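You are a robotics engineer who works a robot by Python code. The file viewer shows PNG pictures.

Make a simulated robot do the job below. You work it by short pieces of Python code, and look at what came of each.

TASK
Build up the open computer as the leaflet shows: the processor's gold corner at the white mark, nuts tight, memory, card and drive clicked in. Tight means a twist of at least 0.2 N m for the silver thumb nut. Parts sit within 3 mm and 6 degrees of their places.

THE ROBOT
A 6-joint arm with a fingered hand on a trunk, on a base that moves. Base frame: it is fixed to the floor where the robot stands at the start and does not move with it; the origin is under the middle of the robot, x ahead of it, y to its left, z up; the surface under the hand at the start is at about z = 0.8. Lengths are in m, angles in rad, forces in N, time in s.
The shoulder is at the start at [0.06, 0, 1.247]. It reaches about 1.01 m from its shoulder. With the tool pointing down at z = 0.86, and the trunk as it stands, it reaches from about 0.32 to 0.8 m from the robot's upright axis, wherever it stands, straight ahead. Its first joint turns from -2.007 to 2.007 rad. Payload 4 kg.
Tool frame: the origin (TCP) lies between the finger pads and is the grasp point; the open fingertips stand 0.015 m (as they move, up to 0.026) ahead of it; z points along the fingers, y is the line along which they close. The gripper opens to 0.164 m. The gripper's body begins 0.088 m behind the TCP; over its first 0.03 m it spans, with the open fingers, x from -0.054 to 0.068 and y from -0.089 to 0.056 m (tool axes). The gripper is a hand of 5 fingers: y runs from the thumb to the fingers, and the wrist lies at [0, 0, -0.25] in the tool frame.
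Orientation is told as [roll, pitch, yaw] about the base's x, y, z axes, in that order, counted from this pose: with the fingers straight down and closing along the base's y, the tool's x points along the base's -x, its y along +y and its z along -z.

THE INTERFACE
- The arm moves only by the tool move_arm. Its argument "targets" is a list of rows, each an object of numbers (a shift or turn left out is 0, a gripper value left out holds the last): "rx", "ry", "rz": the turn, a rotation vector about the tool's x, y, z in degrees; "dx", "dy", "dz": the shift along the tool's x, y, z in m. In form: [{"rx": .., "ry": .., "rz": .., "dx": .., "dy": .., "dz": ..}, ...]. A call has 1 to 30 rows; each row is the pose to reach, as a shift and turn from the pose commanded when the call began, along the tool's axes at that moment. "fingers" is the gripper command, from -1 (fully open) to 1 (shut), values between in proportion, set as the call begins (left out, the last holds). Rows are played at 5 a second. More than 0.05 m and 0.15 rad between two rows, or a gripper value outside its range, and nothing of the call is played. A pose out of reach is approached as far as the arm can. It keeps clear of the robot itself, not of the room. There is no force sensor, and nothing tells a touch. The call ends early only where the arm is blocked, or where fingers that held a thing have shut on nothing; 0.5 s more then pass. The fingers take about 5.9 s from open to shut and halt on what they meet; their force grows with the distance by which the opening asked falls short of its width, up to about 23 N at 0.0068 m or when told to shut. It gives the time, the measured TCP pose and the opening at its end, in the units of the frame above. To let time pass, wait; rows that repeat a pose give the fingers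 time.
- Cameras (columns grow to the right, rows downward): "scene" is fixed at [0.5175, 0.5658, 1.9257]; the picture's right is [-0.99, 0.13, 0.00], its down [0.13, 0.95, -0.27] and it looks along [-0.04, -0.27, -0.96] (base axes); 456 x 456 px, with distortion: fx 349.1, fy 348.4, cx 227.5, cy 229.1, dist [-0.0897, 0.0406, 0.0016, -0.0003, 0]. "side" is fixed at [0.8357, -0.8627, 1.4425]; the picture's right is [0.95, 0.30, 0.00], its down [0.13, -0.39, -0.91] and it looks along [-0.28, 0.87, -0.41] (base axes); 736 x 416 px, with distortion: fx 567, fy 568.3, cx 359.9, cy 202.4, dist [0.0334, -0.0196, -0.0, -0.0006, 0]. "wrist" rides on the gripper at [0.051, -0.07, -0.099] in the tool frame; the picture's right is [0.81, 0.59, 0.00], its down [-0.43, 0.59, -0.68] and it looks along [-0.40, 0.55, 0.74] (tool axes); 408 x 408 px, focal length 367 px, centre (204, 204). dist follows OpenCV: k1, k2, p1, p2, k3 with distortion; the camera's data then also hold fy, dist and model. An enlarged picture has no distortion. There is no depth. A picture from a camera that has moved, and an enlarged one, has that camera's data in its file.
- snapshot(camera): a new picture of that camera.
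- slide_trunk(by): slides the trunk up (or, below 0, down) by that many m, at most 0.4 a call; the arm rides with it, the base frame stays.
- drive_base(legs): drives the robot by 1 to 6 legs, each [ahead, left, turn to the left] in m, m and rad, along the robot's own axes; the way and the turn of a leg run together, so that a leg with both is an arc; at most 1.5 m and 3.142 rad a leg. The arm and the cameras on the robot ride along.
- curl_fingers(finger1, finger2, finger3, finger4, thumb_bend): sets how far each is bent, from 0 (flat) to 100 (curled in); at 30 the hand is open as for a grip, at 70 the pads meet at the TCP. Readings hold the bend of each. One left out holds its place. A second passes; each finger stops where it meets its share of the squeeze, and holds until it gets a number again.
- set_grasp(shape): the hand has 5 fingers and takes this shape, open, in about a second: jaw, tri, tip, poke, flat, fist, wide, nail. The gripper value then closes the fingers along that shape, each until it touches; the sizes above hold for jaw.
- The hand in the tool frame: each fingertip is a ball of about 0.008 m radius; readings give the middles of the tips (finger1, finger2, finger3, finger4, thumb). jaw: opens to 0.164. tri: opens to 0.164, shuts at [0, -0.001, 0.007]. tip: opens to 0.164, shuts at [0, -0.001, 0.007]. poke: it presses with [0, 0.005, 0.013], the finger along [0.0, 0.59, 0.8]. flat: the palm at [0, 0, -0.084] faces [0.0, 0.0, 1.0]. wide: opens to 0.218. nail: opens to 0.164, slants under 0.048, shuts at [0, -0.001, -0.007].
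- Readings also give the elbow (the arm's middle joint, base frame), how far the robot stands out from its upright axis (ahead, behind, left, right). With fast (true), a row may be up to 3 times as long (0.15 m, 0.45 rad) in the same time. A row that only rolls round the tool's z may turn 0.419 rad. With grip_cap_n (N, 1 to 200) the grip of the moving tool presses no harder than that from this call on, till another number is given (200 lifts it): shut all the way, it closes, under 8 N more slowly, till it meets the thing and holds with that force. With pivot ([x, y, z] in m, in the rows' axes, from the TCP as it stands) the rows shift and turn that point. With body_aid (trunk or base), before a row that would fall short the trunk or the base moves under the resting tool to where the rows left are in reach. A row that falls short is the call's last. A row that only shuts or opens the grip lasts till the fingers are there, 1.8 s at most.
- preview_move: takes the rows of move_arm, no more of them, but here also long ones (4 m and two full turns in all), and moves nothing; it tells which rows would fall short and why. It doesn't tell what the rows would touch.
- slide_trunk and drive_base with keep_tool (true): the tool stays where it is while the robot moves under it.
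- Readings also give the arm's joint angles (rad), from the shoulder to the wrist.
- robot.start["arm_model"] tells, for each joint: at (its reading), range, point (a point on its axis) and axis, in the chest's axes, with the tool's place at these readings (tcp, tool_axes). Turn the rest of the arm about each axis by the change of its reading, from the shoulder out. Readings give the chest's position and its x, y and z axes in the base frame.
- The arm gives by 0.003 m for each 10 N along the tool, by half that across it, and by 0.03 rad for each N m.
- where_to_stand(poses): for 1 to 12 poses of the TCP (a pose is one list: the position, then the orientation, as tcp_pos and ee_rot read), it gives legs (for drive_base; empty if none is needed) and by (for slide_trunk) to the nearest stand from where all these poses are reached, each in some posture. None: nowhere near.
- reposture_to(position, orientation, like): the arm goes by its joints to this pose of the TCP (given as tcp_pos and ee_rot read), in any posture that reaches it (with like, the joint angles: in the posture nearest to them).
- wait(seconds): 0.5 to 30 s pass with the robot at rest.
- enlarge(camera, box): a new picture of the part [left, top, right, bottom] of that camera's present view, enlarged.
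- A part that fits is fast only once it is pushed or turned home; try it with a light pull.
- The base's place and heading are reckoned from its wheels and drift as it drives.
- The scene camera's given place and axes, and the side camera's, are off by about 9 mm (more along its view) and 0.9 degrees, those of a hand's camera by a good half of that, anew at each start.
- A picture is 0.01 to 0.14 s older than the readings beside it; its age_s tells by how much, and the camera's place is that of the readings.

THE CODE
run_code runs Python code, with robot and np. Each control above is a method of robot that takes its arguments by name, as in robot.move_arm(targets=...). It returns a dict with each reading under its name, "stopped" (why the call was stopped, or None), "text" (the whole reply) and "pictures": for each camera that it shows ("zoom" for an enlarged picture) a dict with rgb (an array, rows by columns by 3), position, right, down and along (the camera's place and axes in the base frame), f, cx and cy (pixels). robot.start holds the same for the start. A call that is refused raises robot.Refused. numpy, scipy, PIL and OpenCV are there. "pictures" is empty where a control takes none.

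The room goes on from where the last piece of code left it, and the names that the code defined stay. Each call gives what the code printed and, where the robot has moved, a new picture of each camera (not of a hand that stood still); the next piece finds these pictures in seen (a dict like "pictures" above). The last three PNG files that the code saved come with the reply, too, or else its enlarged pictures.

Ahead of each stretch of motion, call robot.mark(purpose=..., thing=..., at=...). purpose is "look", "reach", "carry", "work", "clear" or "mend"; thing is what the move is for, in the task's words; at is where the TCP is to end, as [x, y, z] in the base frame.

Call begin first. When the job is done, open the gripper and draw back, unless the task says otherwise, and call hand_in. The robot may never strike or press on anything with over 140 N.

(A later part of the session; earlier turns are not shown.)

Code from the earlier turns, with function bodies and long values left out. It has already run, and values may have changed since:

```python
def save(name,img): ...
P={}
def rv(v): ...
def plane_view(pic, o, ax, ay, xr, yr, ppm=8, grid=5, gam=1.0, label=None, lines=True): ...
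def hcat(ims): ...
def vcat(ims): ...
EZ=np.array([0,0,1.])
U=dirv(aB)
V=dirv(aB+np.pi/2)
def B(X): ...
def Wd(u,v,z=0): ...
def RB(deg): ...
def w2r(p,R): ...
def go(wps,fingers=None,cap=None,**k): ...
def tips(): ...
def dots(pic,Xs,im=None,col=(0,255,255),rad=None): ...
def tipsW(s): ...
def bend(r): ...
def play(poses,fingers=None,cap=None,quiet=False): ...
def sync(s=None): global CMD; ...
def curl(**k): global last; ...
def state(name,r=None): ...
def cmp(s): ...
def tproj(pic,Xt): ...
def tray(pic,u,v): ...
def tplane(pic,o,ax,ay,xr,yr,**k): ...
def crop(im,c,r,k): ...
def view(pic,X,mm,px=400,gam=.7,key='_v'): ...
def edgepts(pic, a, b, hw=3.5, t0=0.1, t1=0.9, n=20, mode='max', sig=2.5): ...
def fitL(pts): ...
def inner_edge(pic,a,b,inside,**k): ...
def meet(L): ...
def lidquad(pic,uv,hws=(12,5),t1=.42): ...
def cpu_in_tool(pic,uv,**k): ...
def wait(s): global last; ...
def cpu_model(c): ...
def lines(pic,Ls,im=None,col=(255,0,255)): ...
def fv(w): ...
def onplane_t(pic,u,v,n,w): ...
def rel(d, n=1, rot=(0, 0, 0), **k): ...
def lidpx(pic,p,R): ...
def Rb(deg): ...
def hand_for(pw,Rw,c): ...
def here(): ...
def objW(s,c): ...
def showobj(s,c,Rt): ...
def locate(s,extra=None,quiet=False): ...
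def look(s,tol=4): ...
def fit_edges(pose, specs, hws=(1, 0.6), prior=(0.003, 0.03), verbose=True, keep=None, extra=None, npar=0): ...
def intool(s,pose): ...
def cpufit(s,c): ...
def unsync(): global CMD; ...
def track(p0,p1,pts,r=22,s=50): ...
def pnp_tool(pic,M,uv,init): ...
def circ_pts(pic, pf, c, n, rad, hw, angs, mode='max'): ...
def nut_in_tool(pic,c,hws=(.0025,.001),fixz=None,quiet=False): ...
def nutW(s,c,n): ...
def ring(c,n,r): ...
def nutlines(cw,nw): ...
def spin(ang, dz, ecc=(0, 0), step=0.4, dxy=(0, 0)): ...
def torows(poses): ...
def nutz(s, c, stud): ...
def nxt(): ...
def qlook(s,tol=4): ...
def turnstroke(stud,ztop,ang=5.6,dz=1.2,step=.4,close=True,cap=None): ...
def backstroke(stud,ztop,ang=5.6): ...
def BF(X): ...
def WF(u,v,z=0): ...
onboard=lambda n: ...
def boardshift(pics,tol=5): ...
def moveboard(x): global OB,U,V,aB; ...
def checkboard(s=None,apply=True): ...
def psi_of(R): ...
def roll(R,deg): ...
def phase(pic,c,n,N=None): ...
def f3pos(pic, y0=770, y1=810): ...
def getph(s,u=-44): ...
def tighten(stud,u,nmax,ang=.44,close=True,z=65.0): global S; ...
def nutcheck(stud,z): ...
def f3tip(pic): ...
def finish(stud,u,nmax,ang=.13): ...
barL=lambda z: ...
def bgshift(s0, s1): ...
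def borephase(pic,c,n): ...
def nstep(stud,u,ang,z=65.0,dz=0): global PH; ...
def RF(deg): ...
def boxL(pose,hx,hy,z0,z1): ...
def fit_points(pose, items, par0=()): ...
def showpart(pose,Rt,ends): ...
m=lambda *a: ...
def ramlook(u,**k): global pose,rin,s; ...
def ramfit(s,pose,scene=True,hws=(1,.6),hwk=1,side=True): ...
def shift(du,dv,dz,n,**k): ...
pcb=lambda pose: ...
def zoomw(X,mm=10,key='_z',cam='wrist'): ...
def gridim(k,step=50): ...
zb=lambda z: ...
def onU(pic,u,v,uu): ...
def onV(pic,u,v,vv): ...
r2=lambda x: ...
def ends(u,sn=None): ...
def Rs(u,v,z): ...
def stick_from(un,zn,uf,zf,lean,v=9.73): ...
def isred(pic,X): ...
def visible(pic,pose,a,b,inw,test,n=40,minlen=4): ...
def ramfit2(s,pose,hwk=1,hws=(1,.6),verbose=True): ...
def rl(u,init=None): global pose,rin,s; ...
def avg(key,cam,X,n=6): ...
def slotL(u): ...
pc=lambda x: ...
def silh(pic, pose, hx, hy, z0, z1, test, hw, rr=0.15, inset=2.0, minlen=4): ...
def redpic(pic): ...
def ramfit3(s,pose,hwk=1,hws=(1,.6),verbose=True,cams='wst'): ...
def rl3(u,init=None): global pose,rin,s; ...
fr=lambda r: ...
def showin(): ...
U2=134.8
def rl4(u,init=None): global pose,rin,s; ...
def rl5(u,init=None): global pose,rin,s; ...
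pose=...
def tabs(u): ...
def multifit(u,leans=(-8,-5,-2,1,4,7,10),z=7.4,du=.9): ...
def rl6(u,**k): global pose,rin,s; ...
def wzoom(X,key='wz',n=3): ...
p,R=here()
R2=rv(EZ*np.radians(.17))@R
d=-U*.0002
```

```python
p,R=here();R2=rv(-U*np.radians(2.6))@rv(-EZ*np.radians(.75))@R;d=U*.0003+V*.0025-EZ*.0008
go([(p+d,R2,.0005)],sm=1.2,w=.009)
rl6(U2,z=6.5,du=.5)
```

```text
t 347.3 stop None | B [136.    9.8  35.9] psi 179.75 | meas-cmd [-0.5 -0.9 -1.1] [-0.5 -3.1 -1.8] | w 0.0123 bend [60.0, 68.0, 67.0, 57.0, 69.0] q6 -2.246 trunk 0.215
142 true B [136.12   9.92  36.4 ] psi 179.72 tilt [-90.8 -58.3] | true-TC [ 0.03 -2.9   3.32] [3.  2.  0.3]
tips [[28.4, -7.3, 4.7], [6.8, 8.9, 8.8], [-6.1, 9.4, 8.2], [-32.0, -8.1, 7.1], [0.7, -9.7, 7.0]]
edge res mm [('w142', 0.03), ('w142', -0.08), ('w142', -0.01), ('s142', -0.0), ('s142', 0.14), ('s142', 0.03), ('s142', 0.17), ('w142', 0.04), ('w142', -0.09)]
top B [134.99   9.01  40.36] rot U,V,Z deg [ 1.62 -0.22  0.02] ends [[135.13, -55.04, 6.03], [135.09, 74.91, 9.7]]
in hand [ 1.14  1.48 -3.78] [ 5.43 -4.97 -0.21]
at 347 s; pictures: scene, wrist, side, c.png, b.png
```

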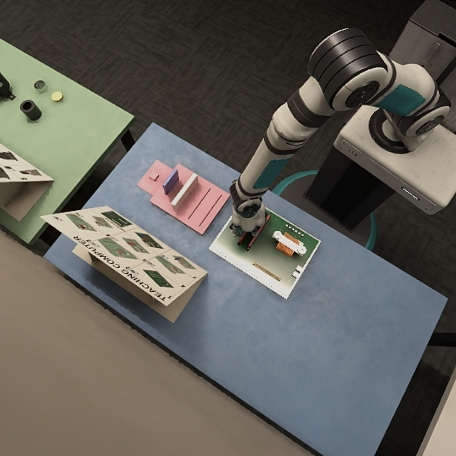

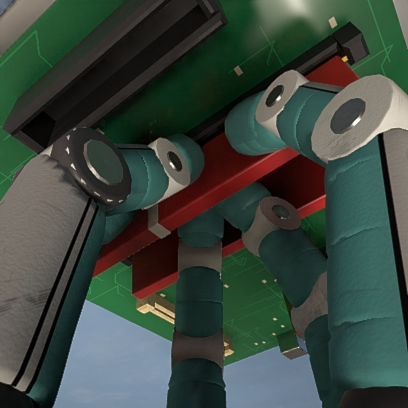

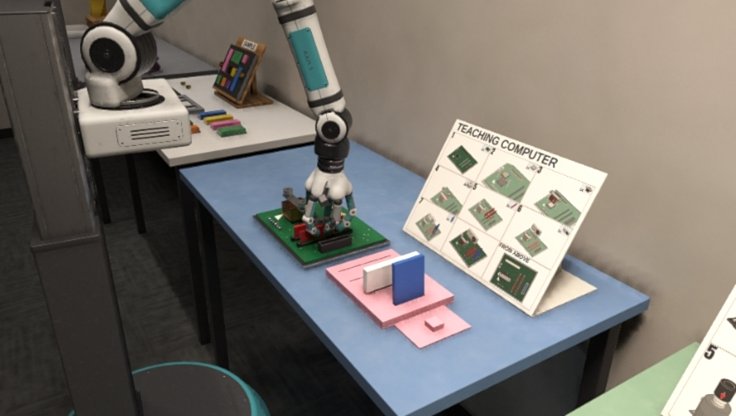

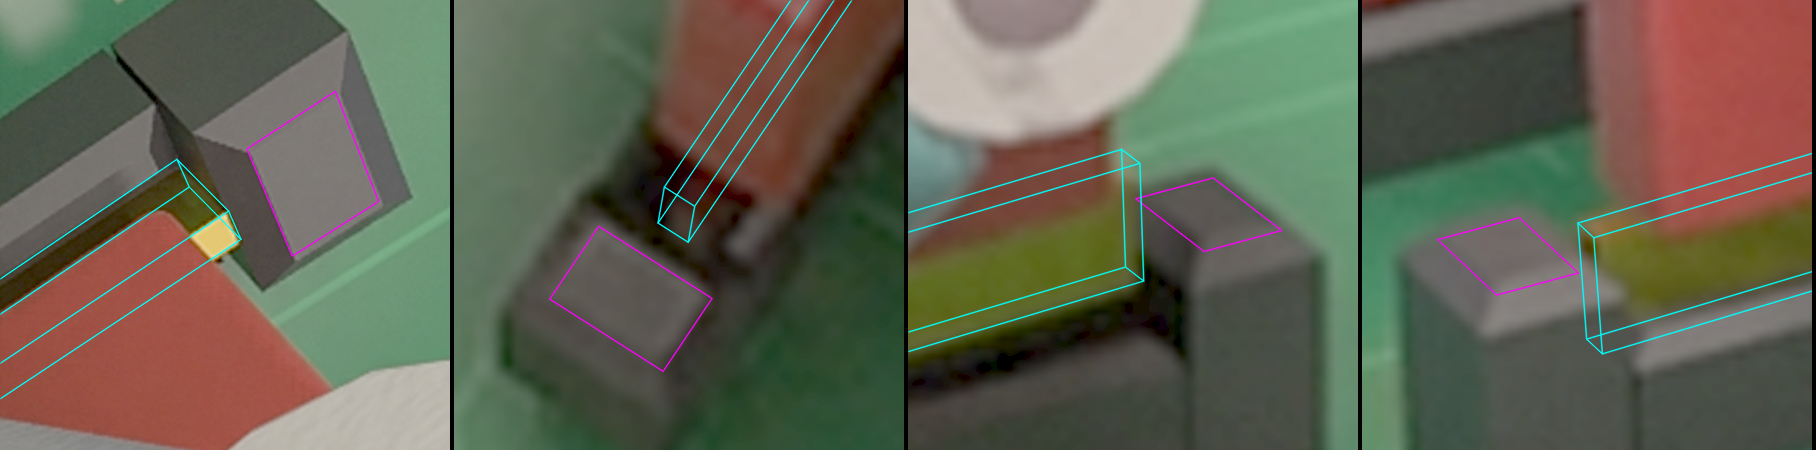

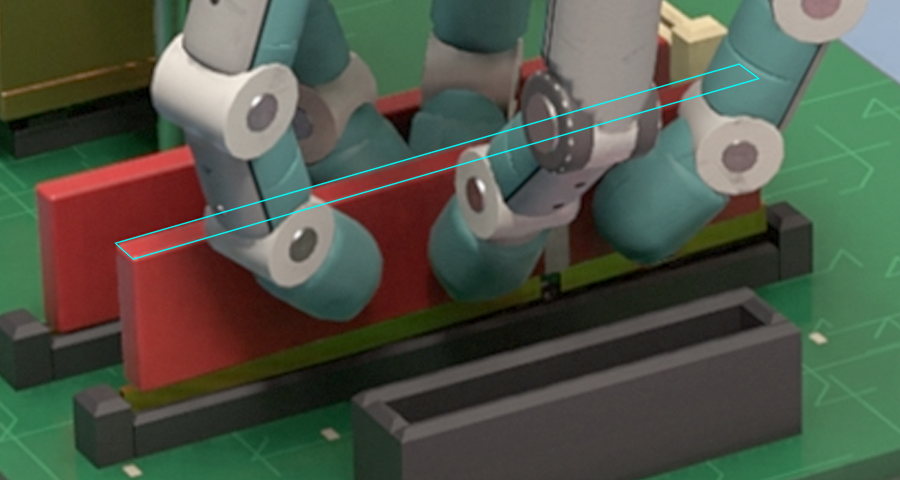

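```python
OFF=[0.6,-2.3,0.0];unsync();p,R=here();pt=Wd(135.3,27,63)
robot.mark(purpose='reach',thing='second memory stick',at=[float(x) for x in w2r(pt,RB(180))[0]])
go([(p+EZ*.0035,R,.002)],sm=1)
curl(finger1=55,finger4=54,finger2=65.5,finger3=65.5,thumb_bend=67.5)
go([(Wd(135.6,12,52),R,.008),(Wd(135.4,16,63),RB(180),.008)],sm=2)
go([(pt,RB(180),.002)],sm=2,fingers=1)
rl3(U2)
```

```text
t 348.2 stop None | B [136.1   9.4  36.9] psi 179.80 | meas-cmd [-0.6 -1.1  0.3] [1.6 1.  1.8] | w 0.0126 bend [60.0, 67.0, 67.0, 57.0, 69.0] q6 -2.248 trunk 0.215
t 349.4 stop None | B [137.    9.9  37.9] psi 179.81 | meas-cmd [ 0.3 -0.6  1.3] [ 1.6 -1.   1.9] | w 0.0218 bend [55.0, 65.0, 65.0, 54.0, 67.0] q6 -2.244 trunk 0.215
tips [[37.1, -12.3, 5.9], [9.1, 15.5, 5.9], [-9.8, 14.4, 7.1], [-38.3, -12.7, 6.7], [-0.4, -13.9, 7.0]]
t 351.1 stop None | B [134.4  15.7  64.7] psi 179.94 | meas-cmd [-1.  -0.3  1.7] [ 2.   3.  -1.1] | w 0.022 bend [55.0, 65.0, 65.0, 54.0, 67.0] q6 -2.122 trunk 0.215
t 354.2 stop None | B [134.4  27.8  63.1] psi 179.94 | meas-cmd [-0.9  0.8  0.1] [ 2.   3.  -1.1] | w 0.0 bend [64.0, 66.0, 66.0, 66.0, 70.0] q6 -2.107 trunk 0.215
143 true B [135.25  27.57  63.49] psi 179.90 tilt [-3.   1.3] | true-TC [ 0.55 -1.73  0.49] [ 1.3  3.  -1.7]
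tips [[10.0, -4.1, 12.3], [5.8, 6.8, 10.3], [-6.1, 4.3, 9.6], [-13.5, -5.2, 8.1], [-0.2, -6.0, 6.8]]
edge res mm [('w143', 0.19), ('w143', 0.03), ('w143', 0.02), ('w143', 0.01), ('w143', 0.07), ('s143', -0.19), ('s143', -0.32), ('s143', 0.02), ('s143', 0.18), ('s143', 0.03), ('s143', -0.05), ('s143', -0.33), ('s143', 0.27), ('t143', -0.68), ('t143', -0.22), ('t143', -0.11), ('t143', 0.01)]
top B [134.85   9.06  40.15] rot U,V,Z deg [1.15 0.11 0.41] ends [[135.25, -55.27, 6.35], [134.32, 74.7, 8.96]]
at 354 s; pictures: scene, wrist, side, c.png, b.png
```

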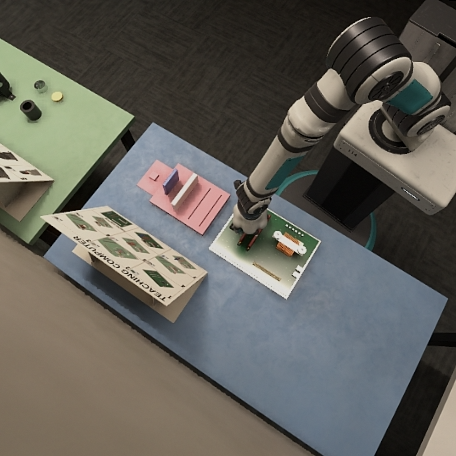

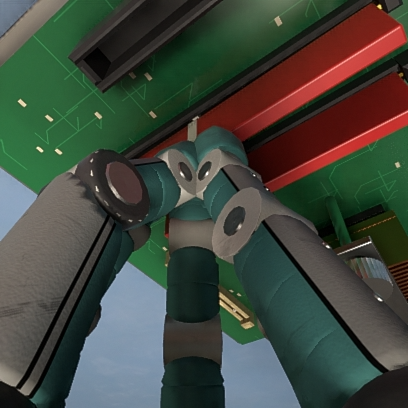

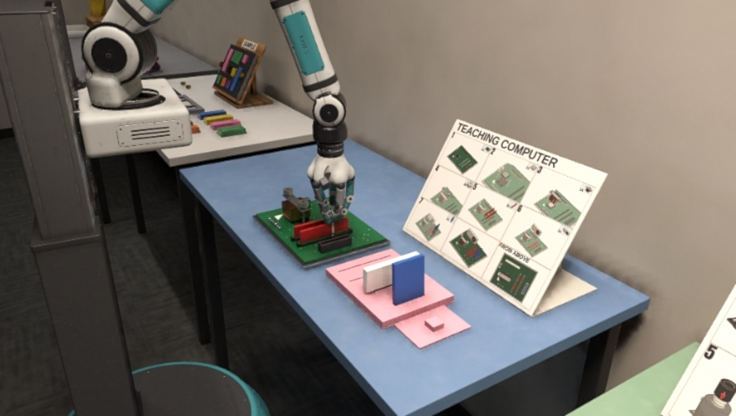

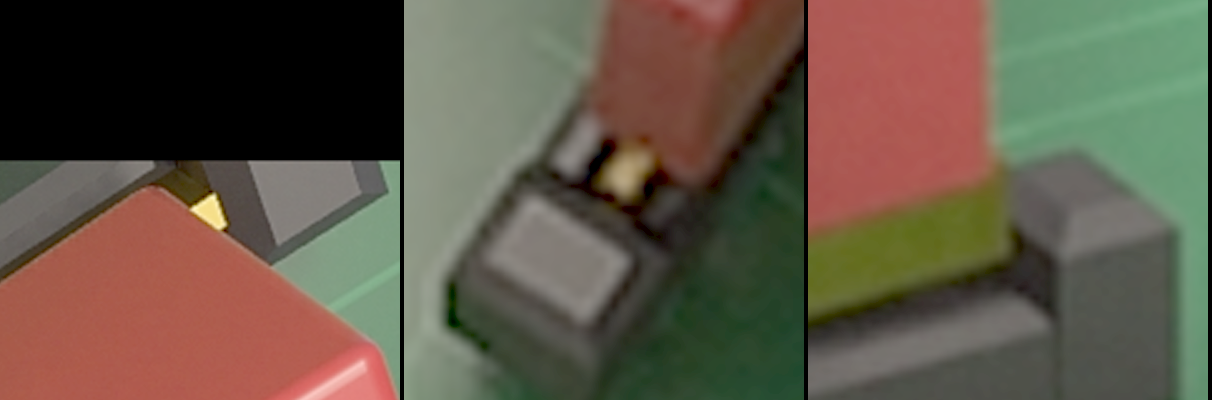

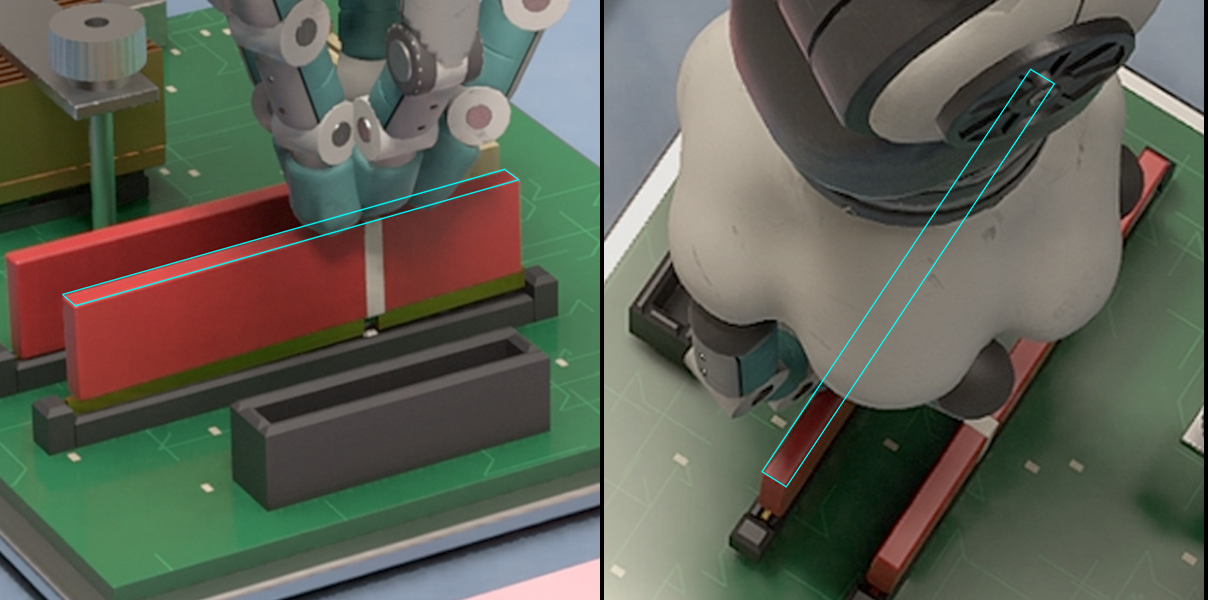

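```python
p,R=here();d=-U*.0012+V*.003
robot.mark(purpose='work',thing='second memory stick',at=[float(x) for x in w2r(p+d-EZ*.009,R)[0]])
go([(p+V*.003-EZ*.003,R,.0015),(p+d-EZ*.006,R,.0012),(p+d-EZ*.013,R,.0015)],sm=1.5)
rl3(U2,init=stick_from(135.1,4,135.2,3,-1))
```

```text
t 357.1 stop None | B [133.6  29.7  58.3] psi 179.88 | meas-cmd [-0.4 -0.9  7.8] [-8.2 -5.1 -0.4] | w 0.0009 bend [66.0, 66.0, 68.0, 66.0, 69.0] q6 -2.082 trunk 0.215
144 true B [134.28  30.08  55.61] psi -180.00 tilt [-0.5 -5.2] | true-TC [ 0.75 -2.2   5.62] [-5.2  0.4  0. ]
tips [[11.9, -2.9, 10.1], [5.2, 7.4, 11.0], [-6.6, 4.2, 10.4], [-14.3, -4.7, 7.0], [0.7, -6.3, 4.6]]
edge res mm [('w144', -0.06), ('w144', -0.0), ('w144', -0.06), ('w144', -0.12), ('s144', 0.69), ('s144', -0.02), ('s144', -0.05), ('s144', 0.05), ('s144', 0.12), ('s144', -0.08), ('s144', 0.3), ('t144', -0.74), ('t144', -0.37), ('t144', 0.0), ('t144', -0.67)]
top B [132.54   9.66  35.05] rot U,V,Z deg [ 0.14 -4.37 -0.28] ends [[134.71, -55.26, 2.47], [135.33, 74.73, 2.82]]
at 357 s; pictures: scene, wrist, side, c.png, b.png
```

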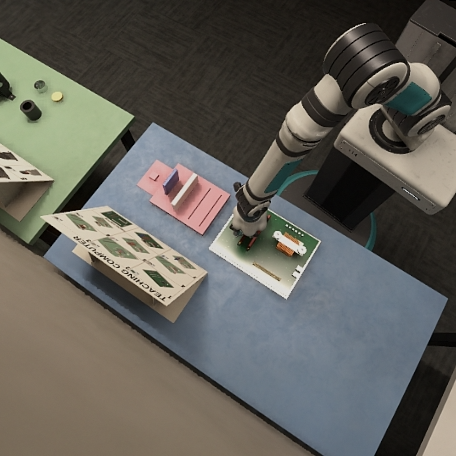

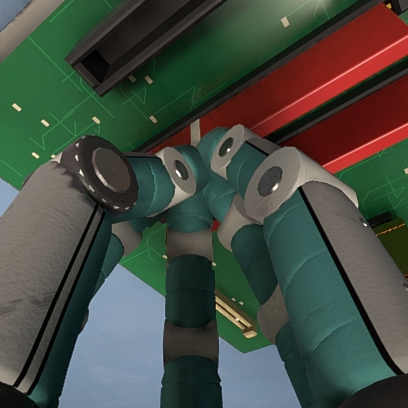

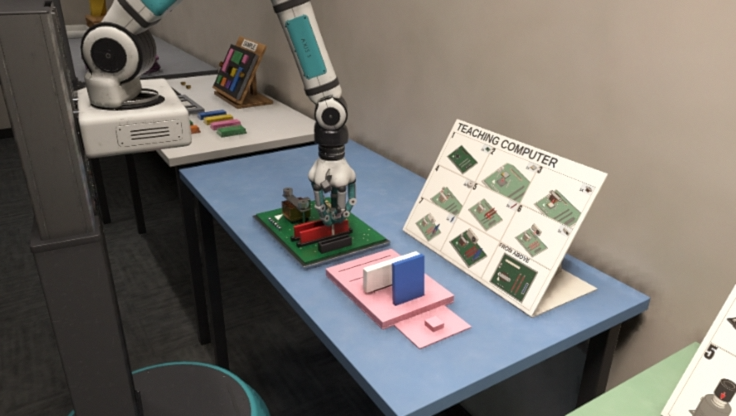

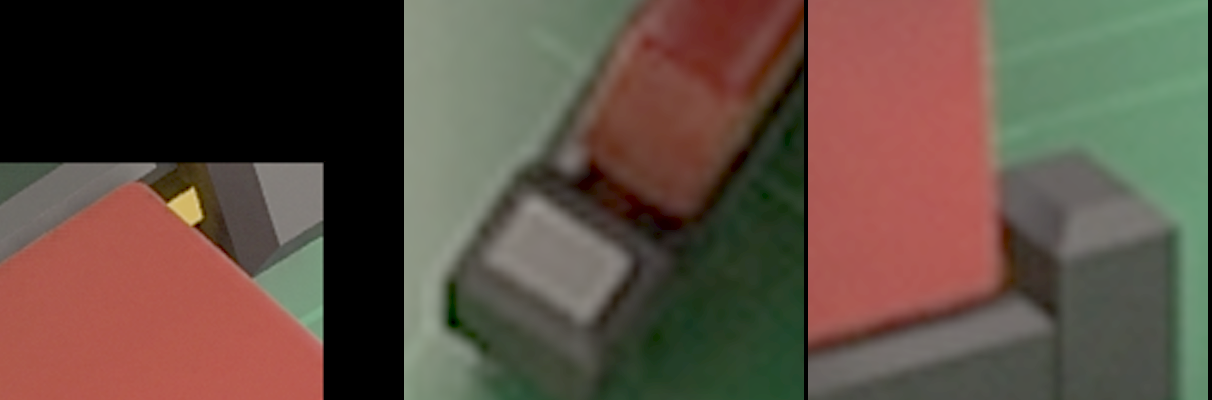

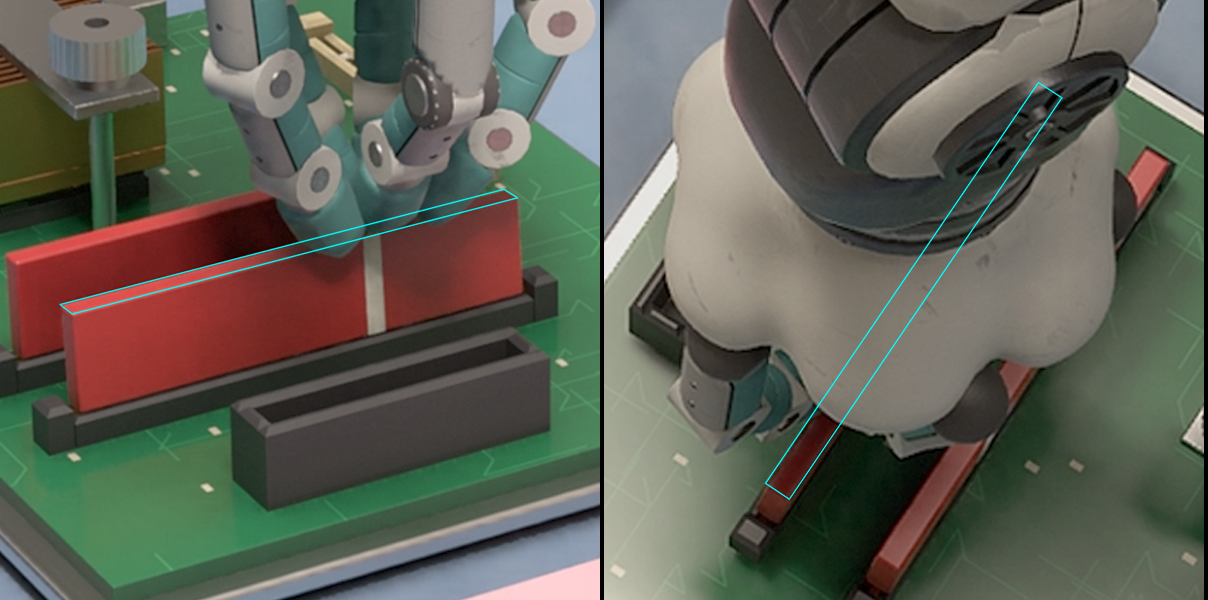

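```python
p,R=here();d=U*.0022
go([(p+d,R,.001),(p+d-EZ*.0045,R,.0015)],sm=1.5)
rl3(U2,init=stick_from(135.1,2.4,135.2,2.6,-1))
```

```text
t 359.0 stop None | B [135.6  31.1  55.3] psi 179.94 | meas-cmd [-0.9  1.   4.2] [ 3.2  1.5 -1.1] | w 0.0006 bend [66.0, 67.0, 68.0, 67.0, 71.0] q6 -2.1 trunk 0.215
145 true B [136.73  30.3   54.71] psi 179.97 tilt [-2.5 -0.8] | true-TC [ 0.99 -2.    9.22] [-0.9  2.5 -0.6]
tips [[11.9, -2.9, 10.1], [5.2, 7.4, 11.0], [-6.1, 4.2, 8.5], [-15.1, -4.5, 6.2], [0.7, -6.3, 4.6]]
edge res mm [('w145', -0.02), ('w145', -0.03), ('w145', -0.0), ('w145', -0.14), ('s145', 0.13), ('s145', -0.14), ('s145', -0.25), ('s145', 0.47), ('s145', -0.04), ('s145', -0.18), ('s145', 0.28), ('t145', -0.83), ('t145', -0.21), ('t145', 0.01), ('t145', -0.01)]
top B [134.86   9.68  34.85] rot U,V,Z deg [ 0.22  0.11 -0.1 ] ends [[134.69, -55.2, 2.1], [134.91, 74.8, 2.6]]
at 359 s; pictures: scene, wrist, side, c.png, b.png
```

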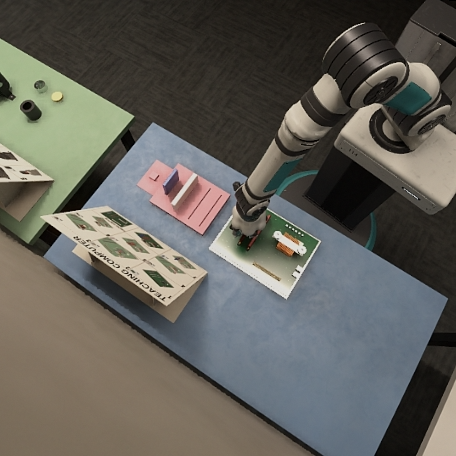

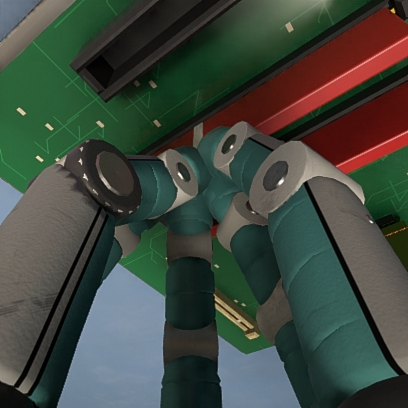

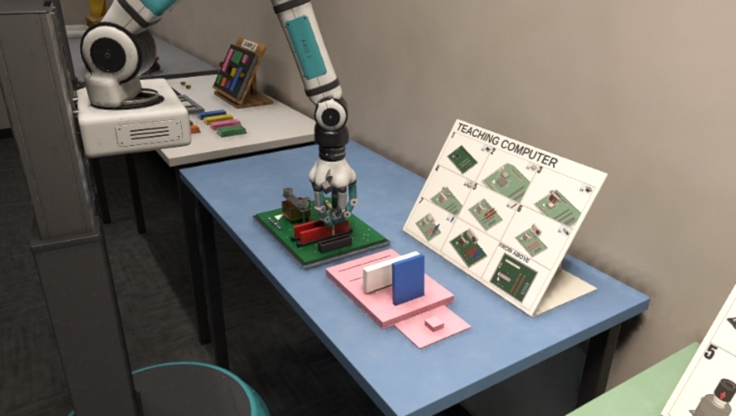

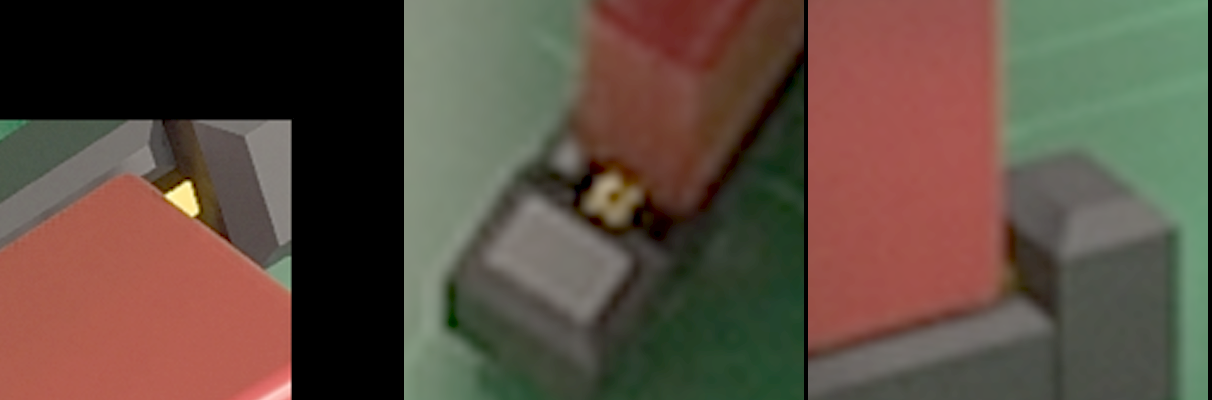

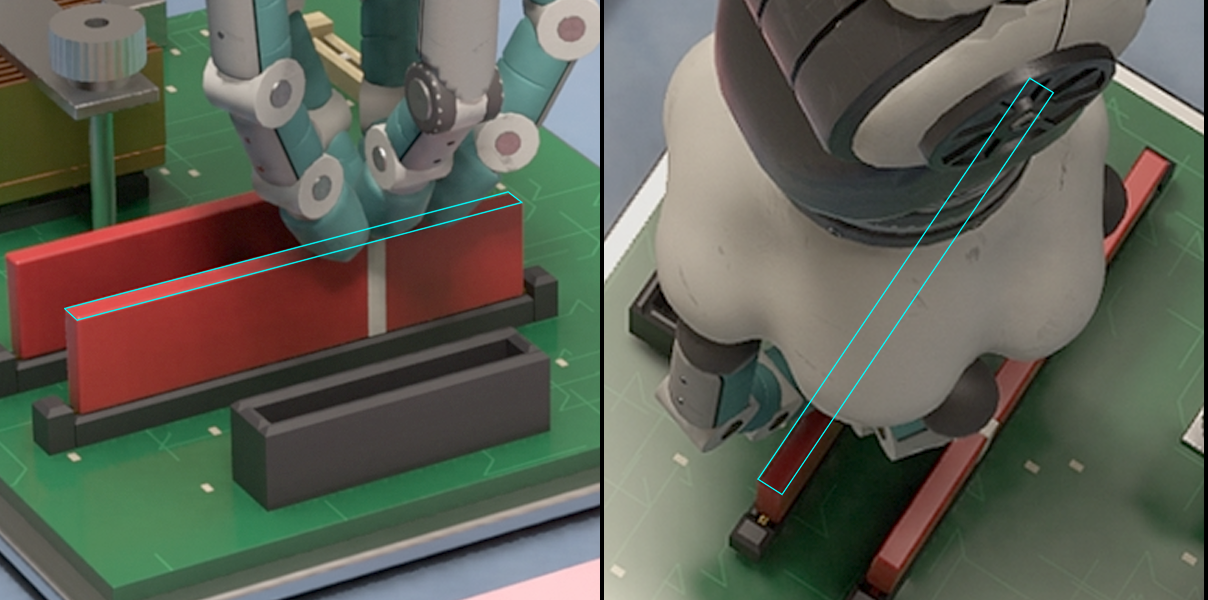

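```python
OFF=[0.9,-2.0,0.0];unsync();p,R=here();pt=Wd(134.5,10,38)
robot.mark(purpose='work',thing='second memory stick',at=[float(x) for x in w2r(pt,RB(180))[0]])
go([(Wd(136.6,30,59),RB(180),.004)],sm=1.5)
go([(Wd(134.5,10,58),RB(180),.005)],sm=1.5,fingers=fr(21));tips()
curl(finger1=53,finger4=53,finger2=65.5,finger3=65.5,thumb_bend=67.2)
s=nxt();qlook(s)
```

```text
t 361.2 stop None | B [137.5  31.1  59.9] psi 179.94 | meas-cmd [0.9 1.2 0.9] [ 2.   1.  -1.1] | w 0.0002 bend [66.0, 66.0, 67.0, 66.0, 71.0] q6 -2.108 trunk 0.215
t 362.9 stop None | B [134.3   8.9  58.6] psi 179.94 | meas-cmd [-0.2 -1.1  0.6] [ 2.   1.  -1.1] | w 0.0278 bend [63.0, 63.0, 63.0, 63.0, 63.0] q6 -2.129 trunk 0.215
tips [[22.3, -5.9, 7.1], [12.5, 16.7, 6.9], [-14.7, 17.2, 7.0], [-22.9, -5.5, 6.2], [0.3, -21.5, 6.3]]
t 364.0 stop None | B [134.4   8.9  58.6] psi 179.94 | meas-cmd [-0.  -1.1  0.6] [ 2.   1.  -1.1] | w 0.0248 bend [53.0, 65.0, 65.0, 53.0, 67.0] q6 -2.129 trunk 0.215
tips [[40.6, -13.1, 7.2], [11.5, 14.3, 6.9], [-10.4, 15.3, 6.7], [-40.0, -13.2, 6.6], [0.2, -13.7, 6.4]]
146 true B [134.58   9.78  58.65] psi 179.88 tilt [-1.9  1. ] | true-TC [ 0.99 -2.22  0.65] [ 1.   1.9 -2.1]
at 364 s; pictures: scene, wrist, side, 2812_zoom.png, 2813_zoom.png, 2814_zoom.png
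```

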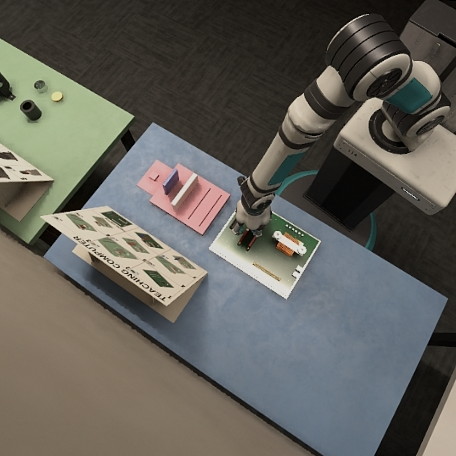

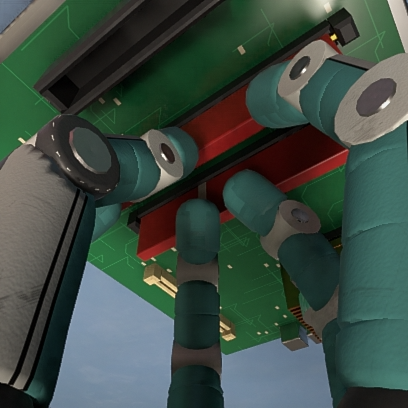

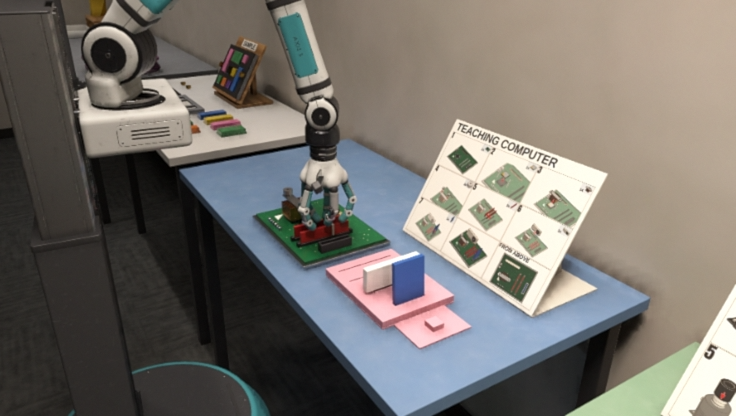

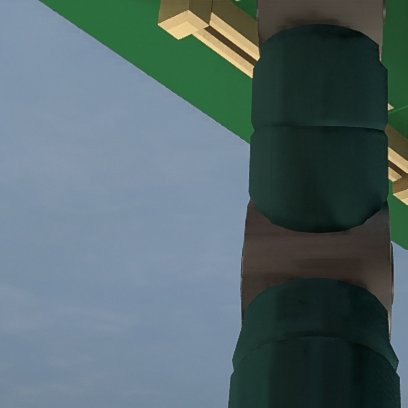

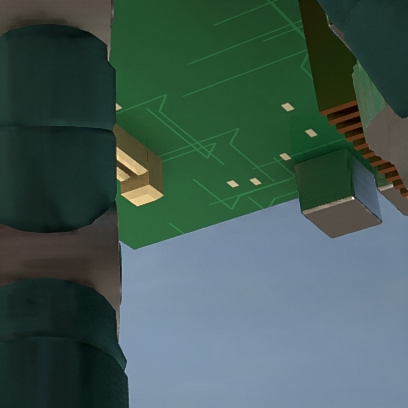

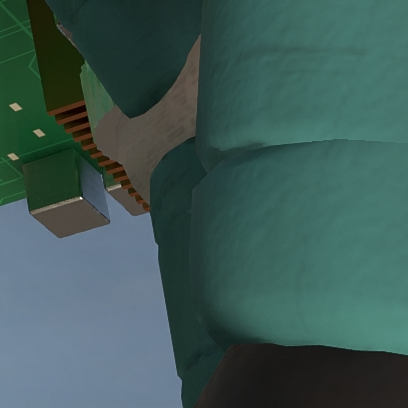

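```python
go([(Wd(134.5,9.8,37),RB(180),.005)],sm=2)
curl(finger1=58.5,finger4=58.5,finger2=70.5,finger3=70.5,thumb_bend=69.6)
rl3(U2);s_a=s
p,R=here()
go([(p+EZ*.0038+U*np.clip(135.0-B(pose[0])[0],-1.5,1.5)*.001,R,.0007)],sm=1.)
rl3(U2)
save('a.png',hcat([P[view(c+k,X,10,400,gam=.5,key='_c')]['rgb'] for c,X in(('w',Wd(U2,-55,9)),('s',Wd(U2,75,12))) for k in(s_a,s)]))
```

```text
t 365.3 stop None | B [135.8  11.8  36.6] psi 179.94 | meas-cmd [ 1.3  2.  -0.4] [ 2.   1.  -1.1] | w 0.0251 bend [53.0, 65.0, 65.0, 53.0, 67.0] q6 -2.133 trunk 0.215
t 366.5 stop None | B [135.    9.3  37.3] psi 179.94 | meas-cmd [ 0.5 -0.5  0.3] [ 2.   1.  -1.1] | w 0.015 bend [58.0, 67.0, 67.0, 59.0, 69.0] q6 -2.135 trunk 0.215
tips [[29.3, -11.3, 7.2], [7.1, 9.0, 9.2], [-7.5, 8.9, 8.6], [-28.8, -10.5, 5.3], [1.0, -10.2, 6.8]]
147 true B [135.09  11.09  37.12] psi 179.91 tilt [-3.2  0.9] | true-TC [ 1.52 -0.91  0.77] [ 1.9  5.2 -3.6]
tips [[29.3, -11.3, 7.2], [7.1, 9.0, 9.2], [-7.5, 8.9, 8.6], [-28.8, -10.5, 5.3], [1.0, -10.2, 6.8]]
edge res mm [('w147', 0.06), ('w147', 0.01), ('w147', -0.05), ('w147', -0.24), ('s147', 0.02), ('s147', 0.03), ('s147', 0.15), ('s147', 0.25), ('s147', 0.07), ('s147', -0.44), ('s147', 0.2), ('t147', -0.78), ('t147', -0.13), ('t147', -0.4), ('t147', -0.05), ('w147', -0.05), ('w147', -0.14)]
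top B [136.09   9.84  35.15] rot U,V,Z deg [-0.16  2.14  0.21] ends [[135.11, -55.25, 2.85], [134.63, 74.75, 2.49]]
t 368.3 stop None | B [135.1   9.8  38.8] psi 179.94 | meas-cmd [ 1.2 -1.3 -2.1] [ 1.1 -0.2  0.4] | w 0.0135 bend [59.0, 68.0, 68.0, 61.0, 68.0] q6 -2.135 trunk 0.215
148 true B [134.32  10.45  38.89] psi 179.93 tilt [-3.8  0.4] | true-TC [ 1.86 -1.54 -1.26] [ 1.4  5.8 -3.3]
tips [[28.4, -11.1, 5.8], [5.6, 7.4, 8.1], [-6.4, 8.3, 7.5], [-26.2, -10.1, 4.9], [0.3, -10.7, 6.5]]
edge res mm [('w148', 0.02), ('w148', -0.01), ('w148', -0.19), ('s148', -0.08), ('s148', -0.01), ('s148', 0.17), ('s148', 0.36), ('s148', -0.01), ('s148', -0.48), ('s148', 0.18), ('t148', -0.71), ('t148', -0.26), ('t148', -0.03), ('t148', -0.02), ('w148', -0.02), ('w148', -0.11)]
top B [136.68   9.83  35.2 ] rot U,V,Z deg [-0.14  2.88  0.27] ends [[135.36, -55.25, 2.9], [134.75, 74.75, 2.59]]
at 368 s; pictures: scene, wrist, side, c.png, b.png, a.png
```

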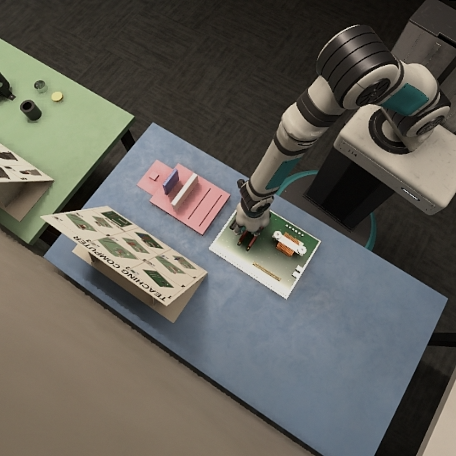

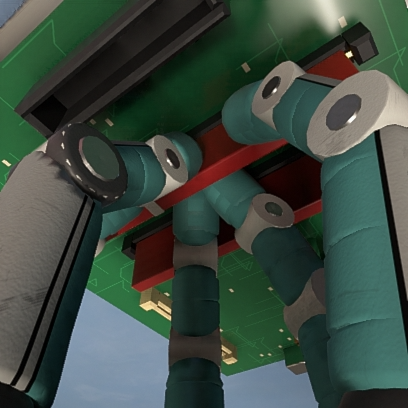

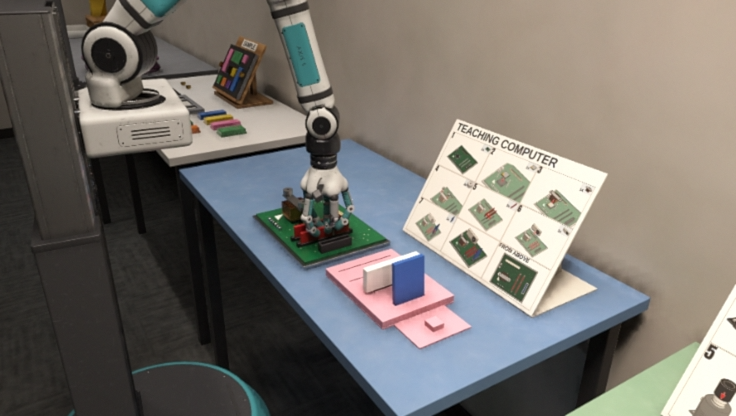

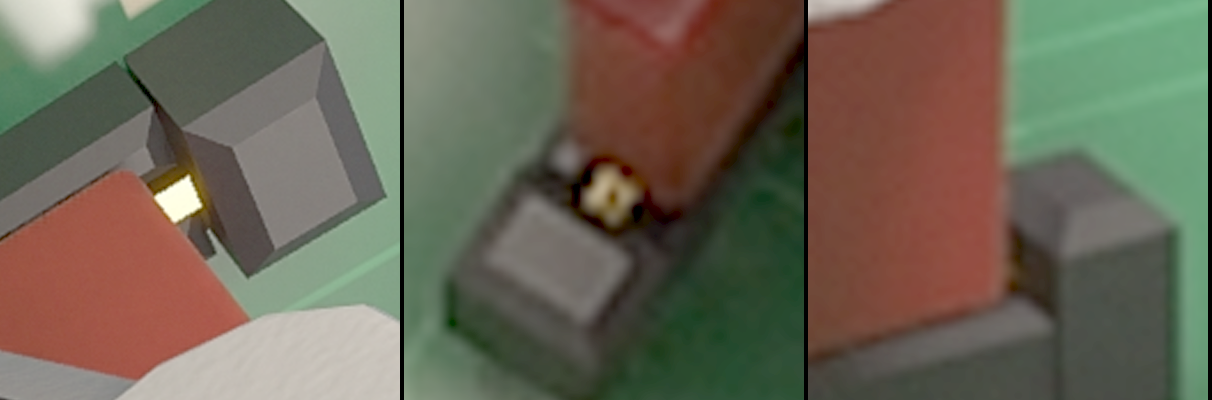

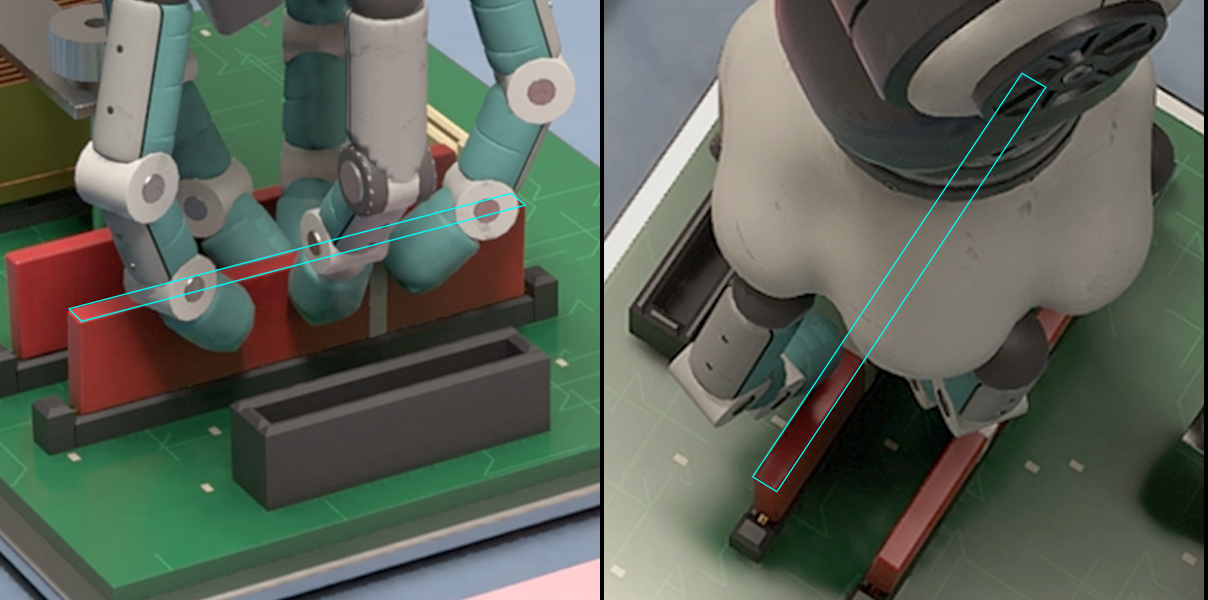

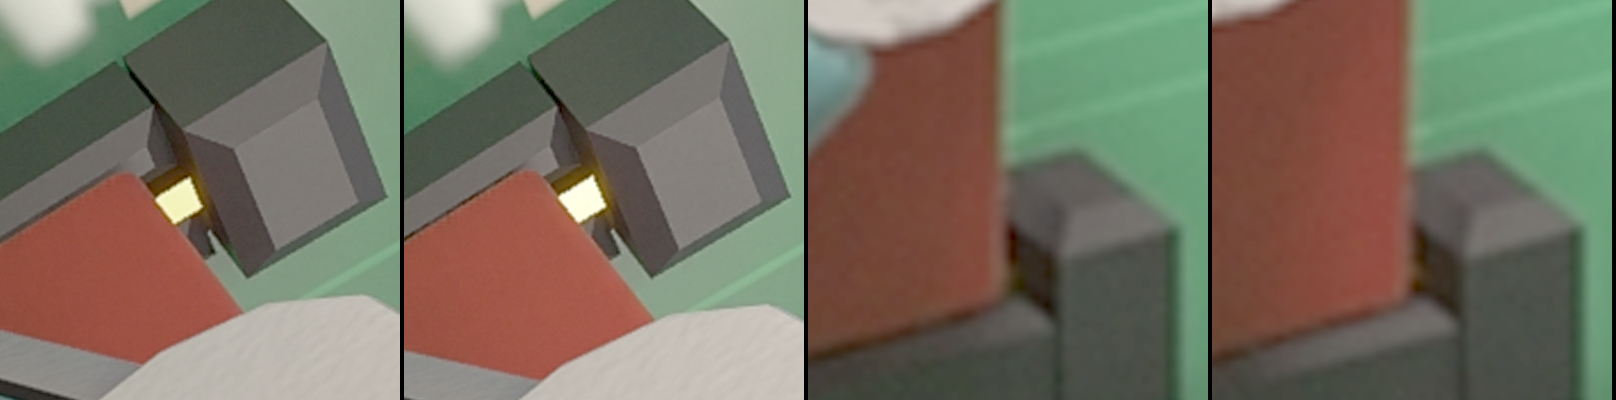

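```python
Cc=WF(376.5,29.8,58.5)
avg('sa','side',WF(400,30,45),4);avg('ta','scene',WF(400,30,45),4)
def cardL(pose,hx=9,hy=65,z1=-55): return boxL(pose,hx,hy,0,z1)
ka=view('sa',WF(400,30,42),75,900,gam=.8,key='_a');kb=view('ta',WF(400,30,42),85,900,gam=.8,key='_b')
save('a.png',hcat([gridim(ka),gridim(kb)]))
avg('sc','side',Wd(12,104,8),4);avg('tc','scene',Wd(12,104,8),4)
save('b.png',vcat([plane_view(k,Wd(0,0,z),U,V,(-50,75),(95,115),ppm=12,grid=5,gam=.9) for k,z in(('tc',7.5),('tc',11.5),('w119',7.5),('w119',11.5))]))
print([k for k in P if k[0]=='w'])
```

```text
['w0', 'w1', 'w2', 'w3', 'w4', 'w5', 'w6', 'w7', 'w8', 'w9', 'w10', 'w11', 'w12', 'w13', 'w14', 'w15', 'w16', 'w17', 'w18', 'w19', 'w20', 'w21', 'w22', 'w23', 'w24', 'w25', 'w26', 'w27', 'w28', 'w29', 'w30', 'w31', 'w32', 'w33', 'w34', 'w35', 'w36', 'w37', 'w38', 'w39', 'w40', 'w41', 'w42', 'w43', 'w44', 'w45', 'w46', 'w47', 'w48', 'w49', 'w50', 'w51', 'w52', 'w53', 'w54', 'w55', 'w56', 'w57', 'w58', 'w59', 'w60', 'w61', 'w62', 'w63', 'w64', 'w65', 'w66', 'w67', 'w68', 'w69', 'w70', 'w71', 'w72', 'w73', 'w74', 'w75', 'w76', 'w77', 'w78', 'w79', 'w80', 'w81', 'w82', 'w83', 'w84', 'w85', 'w86', 'w87', 'w88', 'w89', 'w90', 'w91', 'w92', 'w93', 'w94', 'w95', 'w96', 'w97', 'w98', 'w99', 'w100', 'w101', 'w102', 'w103', 'w104', 'w105', 'w106', 'w107', 'w108', 'w109', 'w110', 'w111', 'w112', 'w113', 'w114', 'w115', 'wz', 'w116', 'w117', 'w118', 'w119', 'w120', 'w121', 'w122', 'w123', 'w124', 'w125', 'w126', 'w127', 'w128', 'w129', 'w130', 'w131', 'w132', 'w133', 'w134', 'w135', 'w136', 'w137', 'w138', 'w139', 'w140', 'w141', 'w142', 'w143', 'w144', 'w145', 'w146', 'w147', 'w148']
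at 368 s; pictures: a.png, b.png
```

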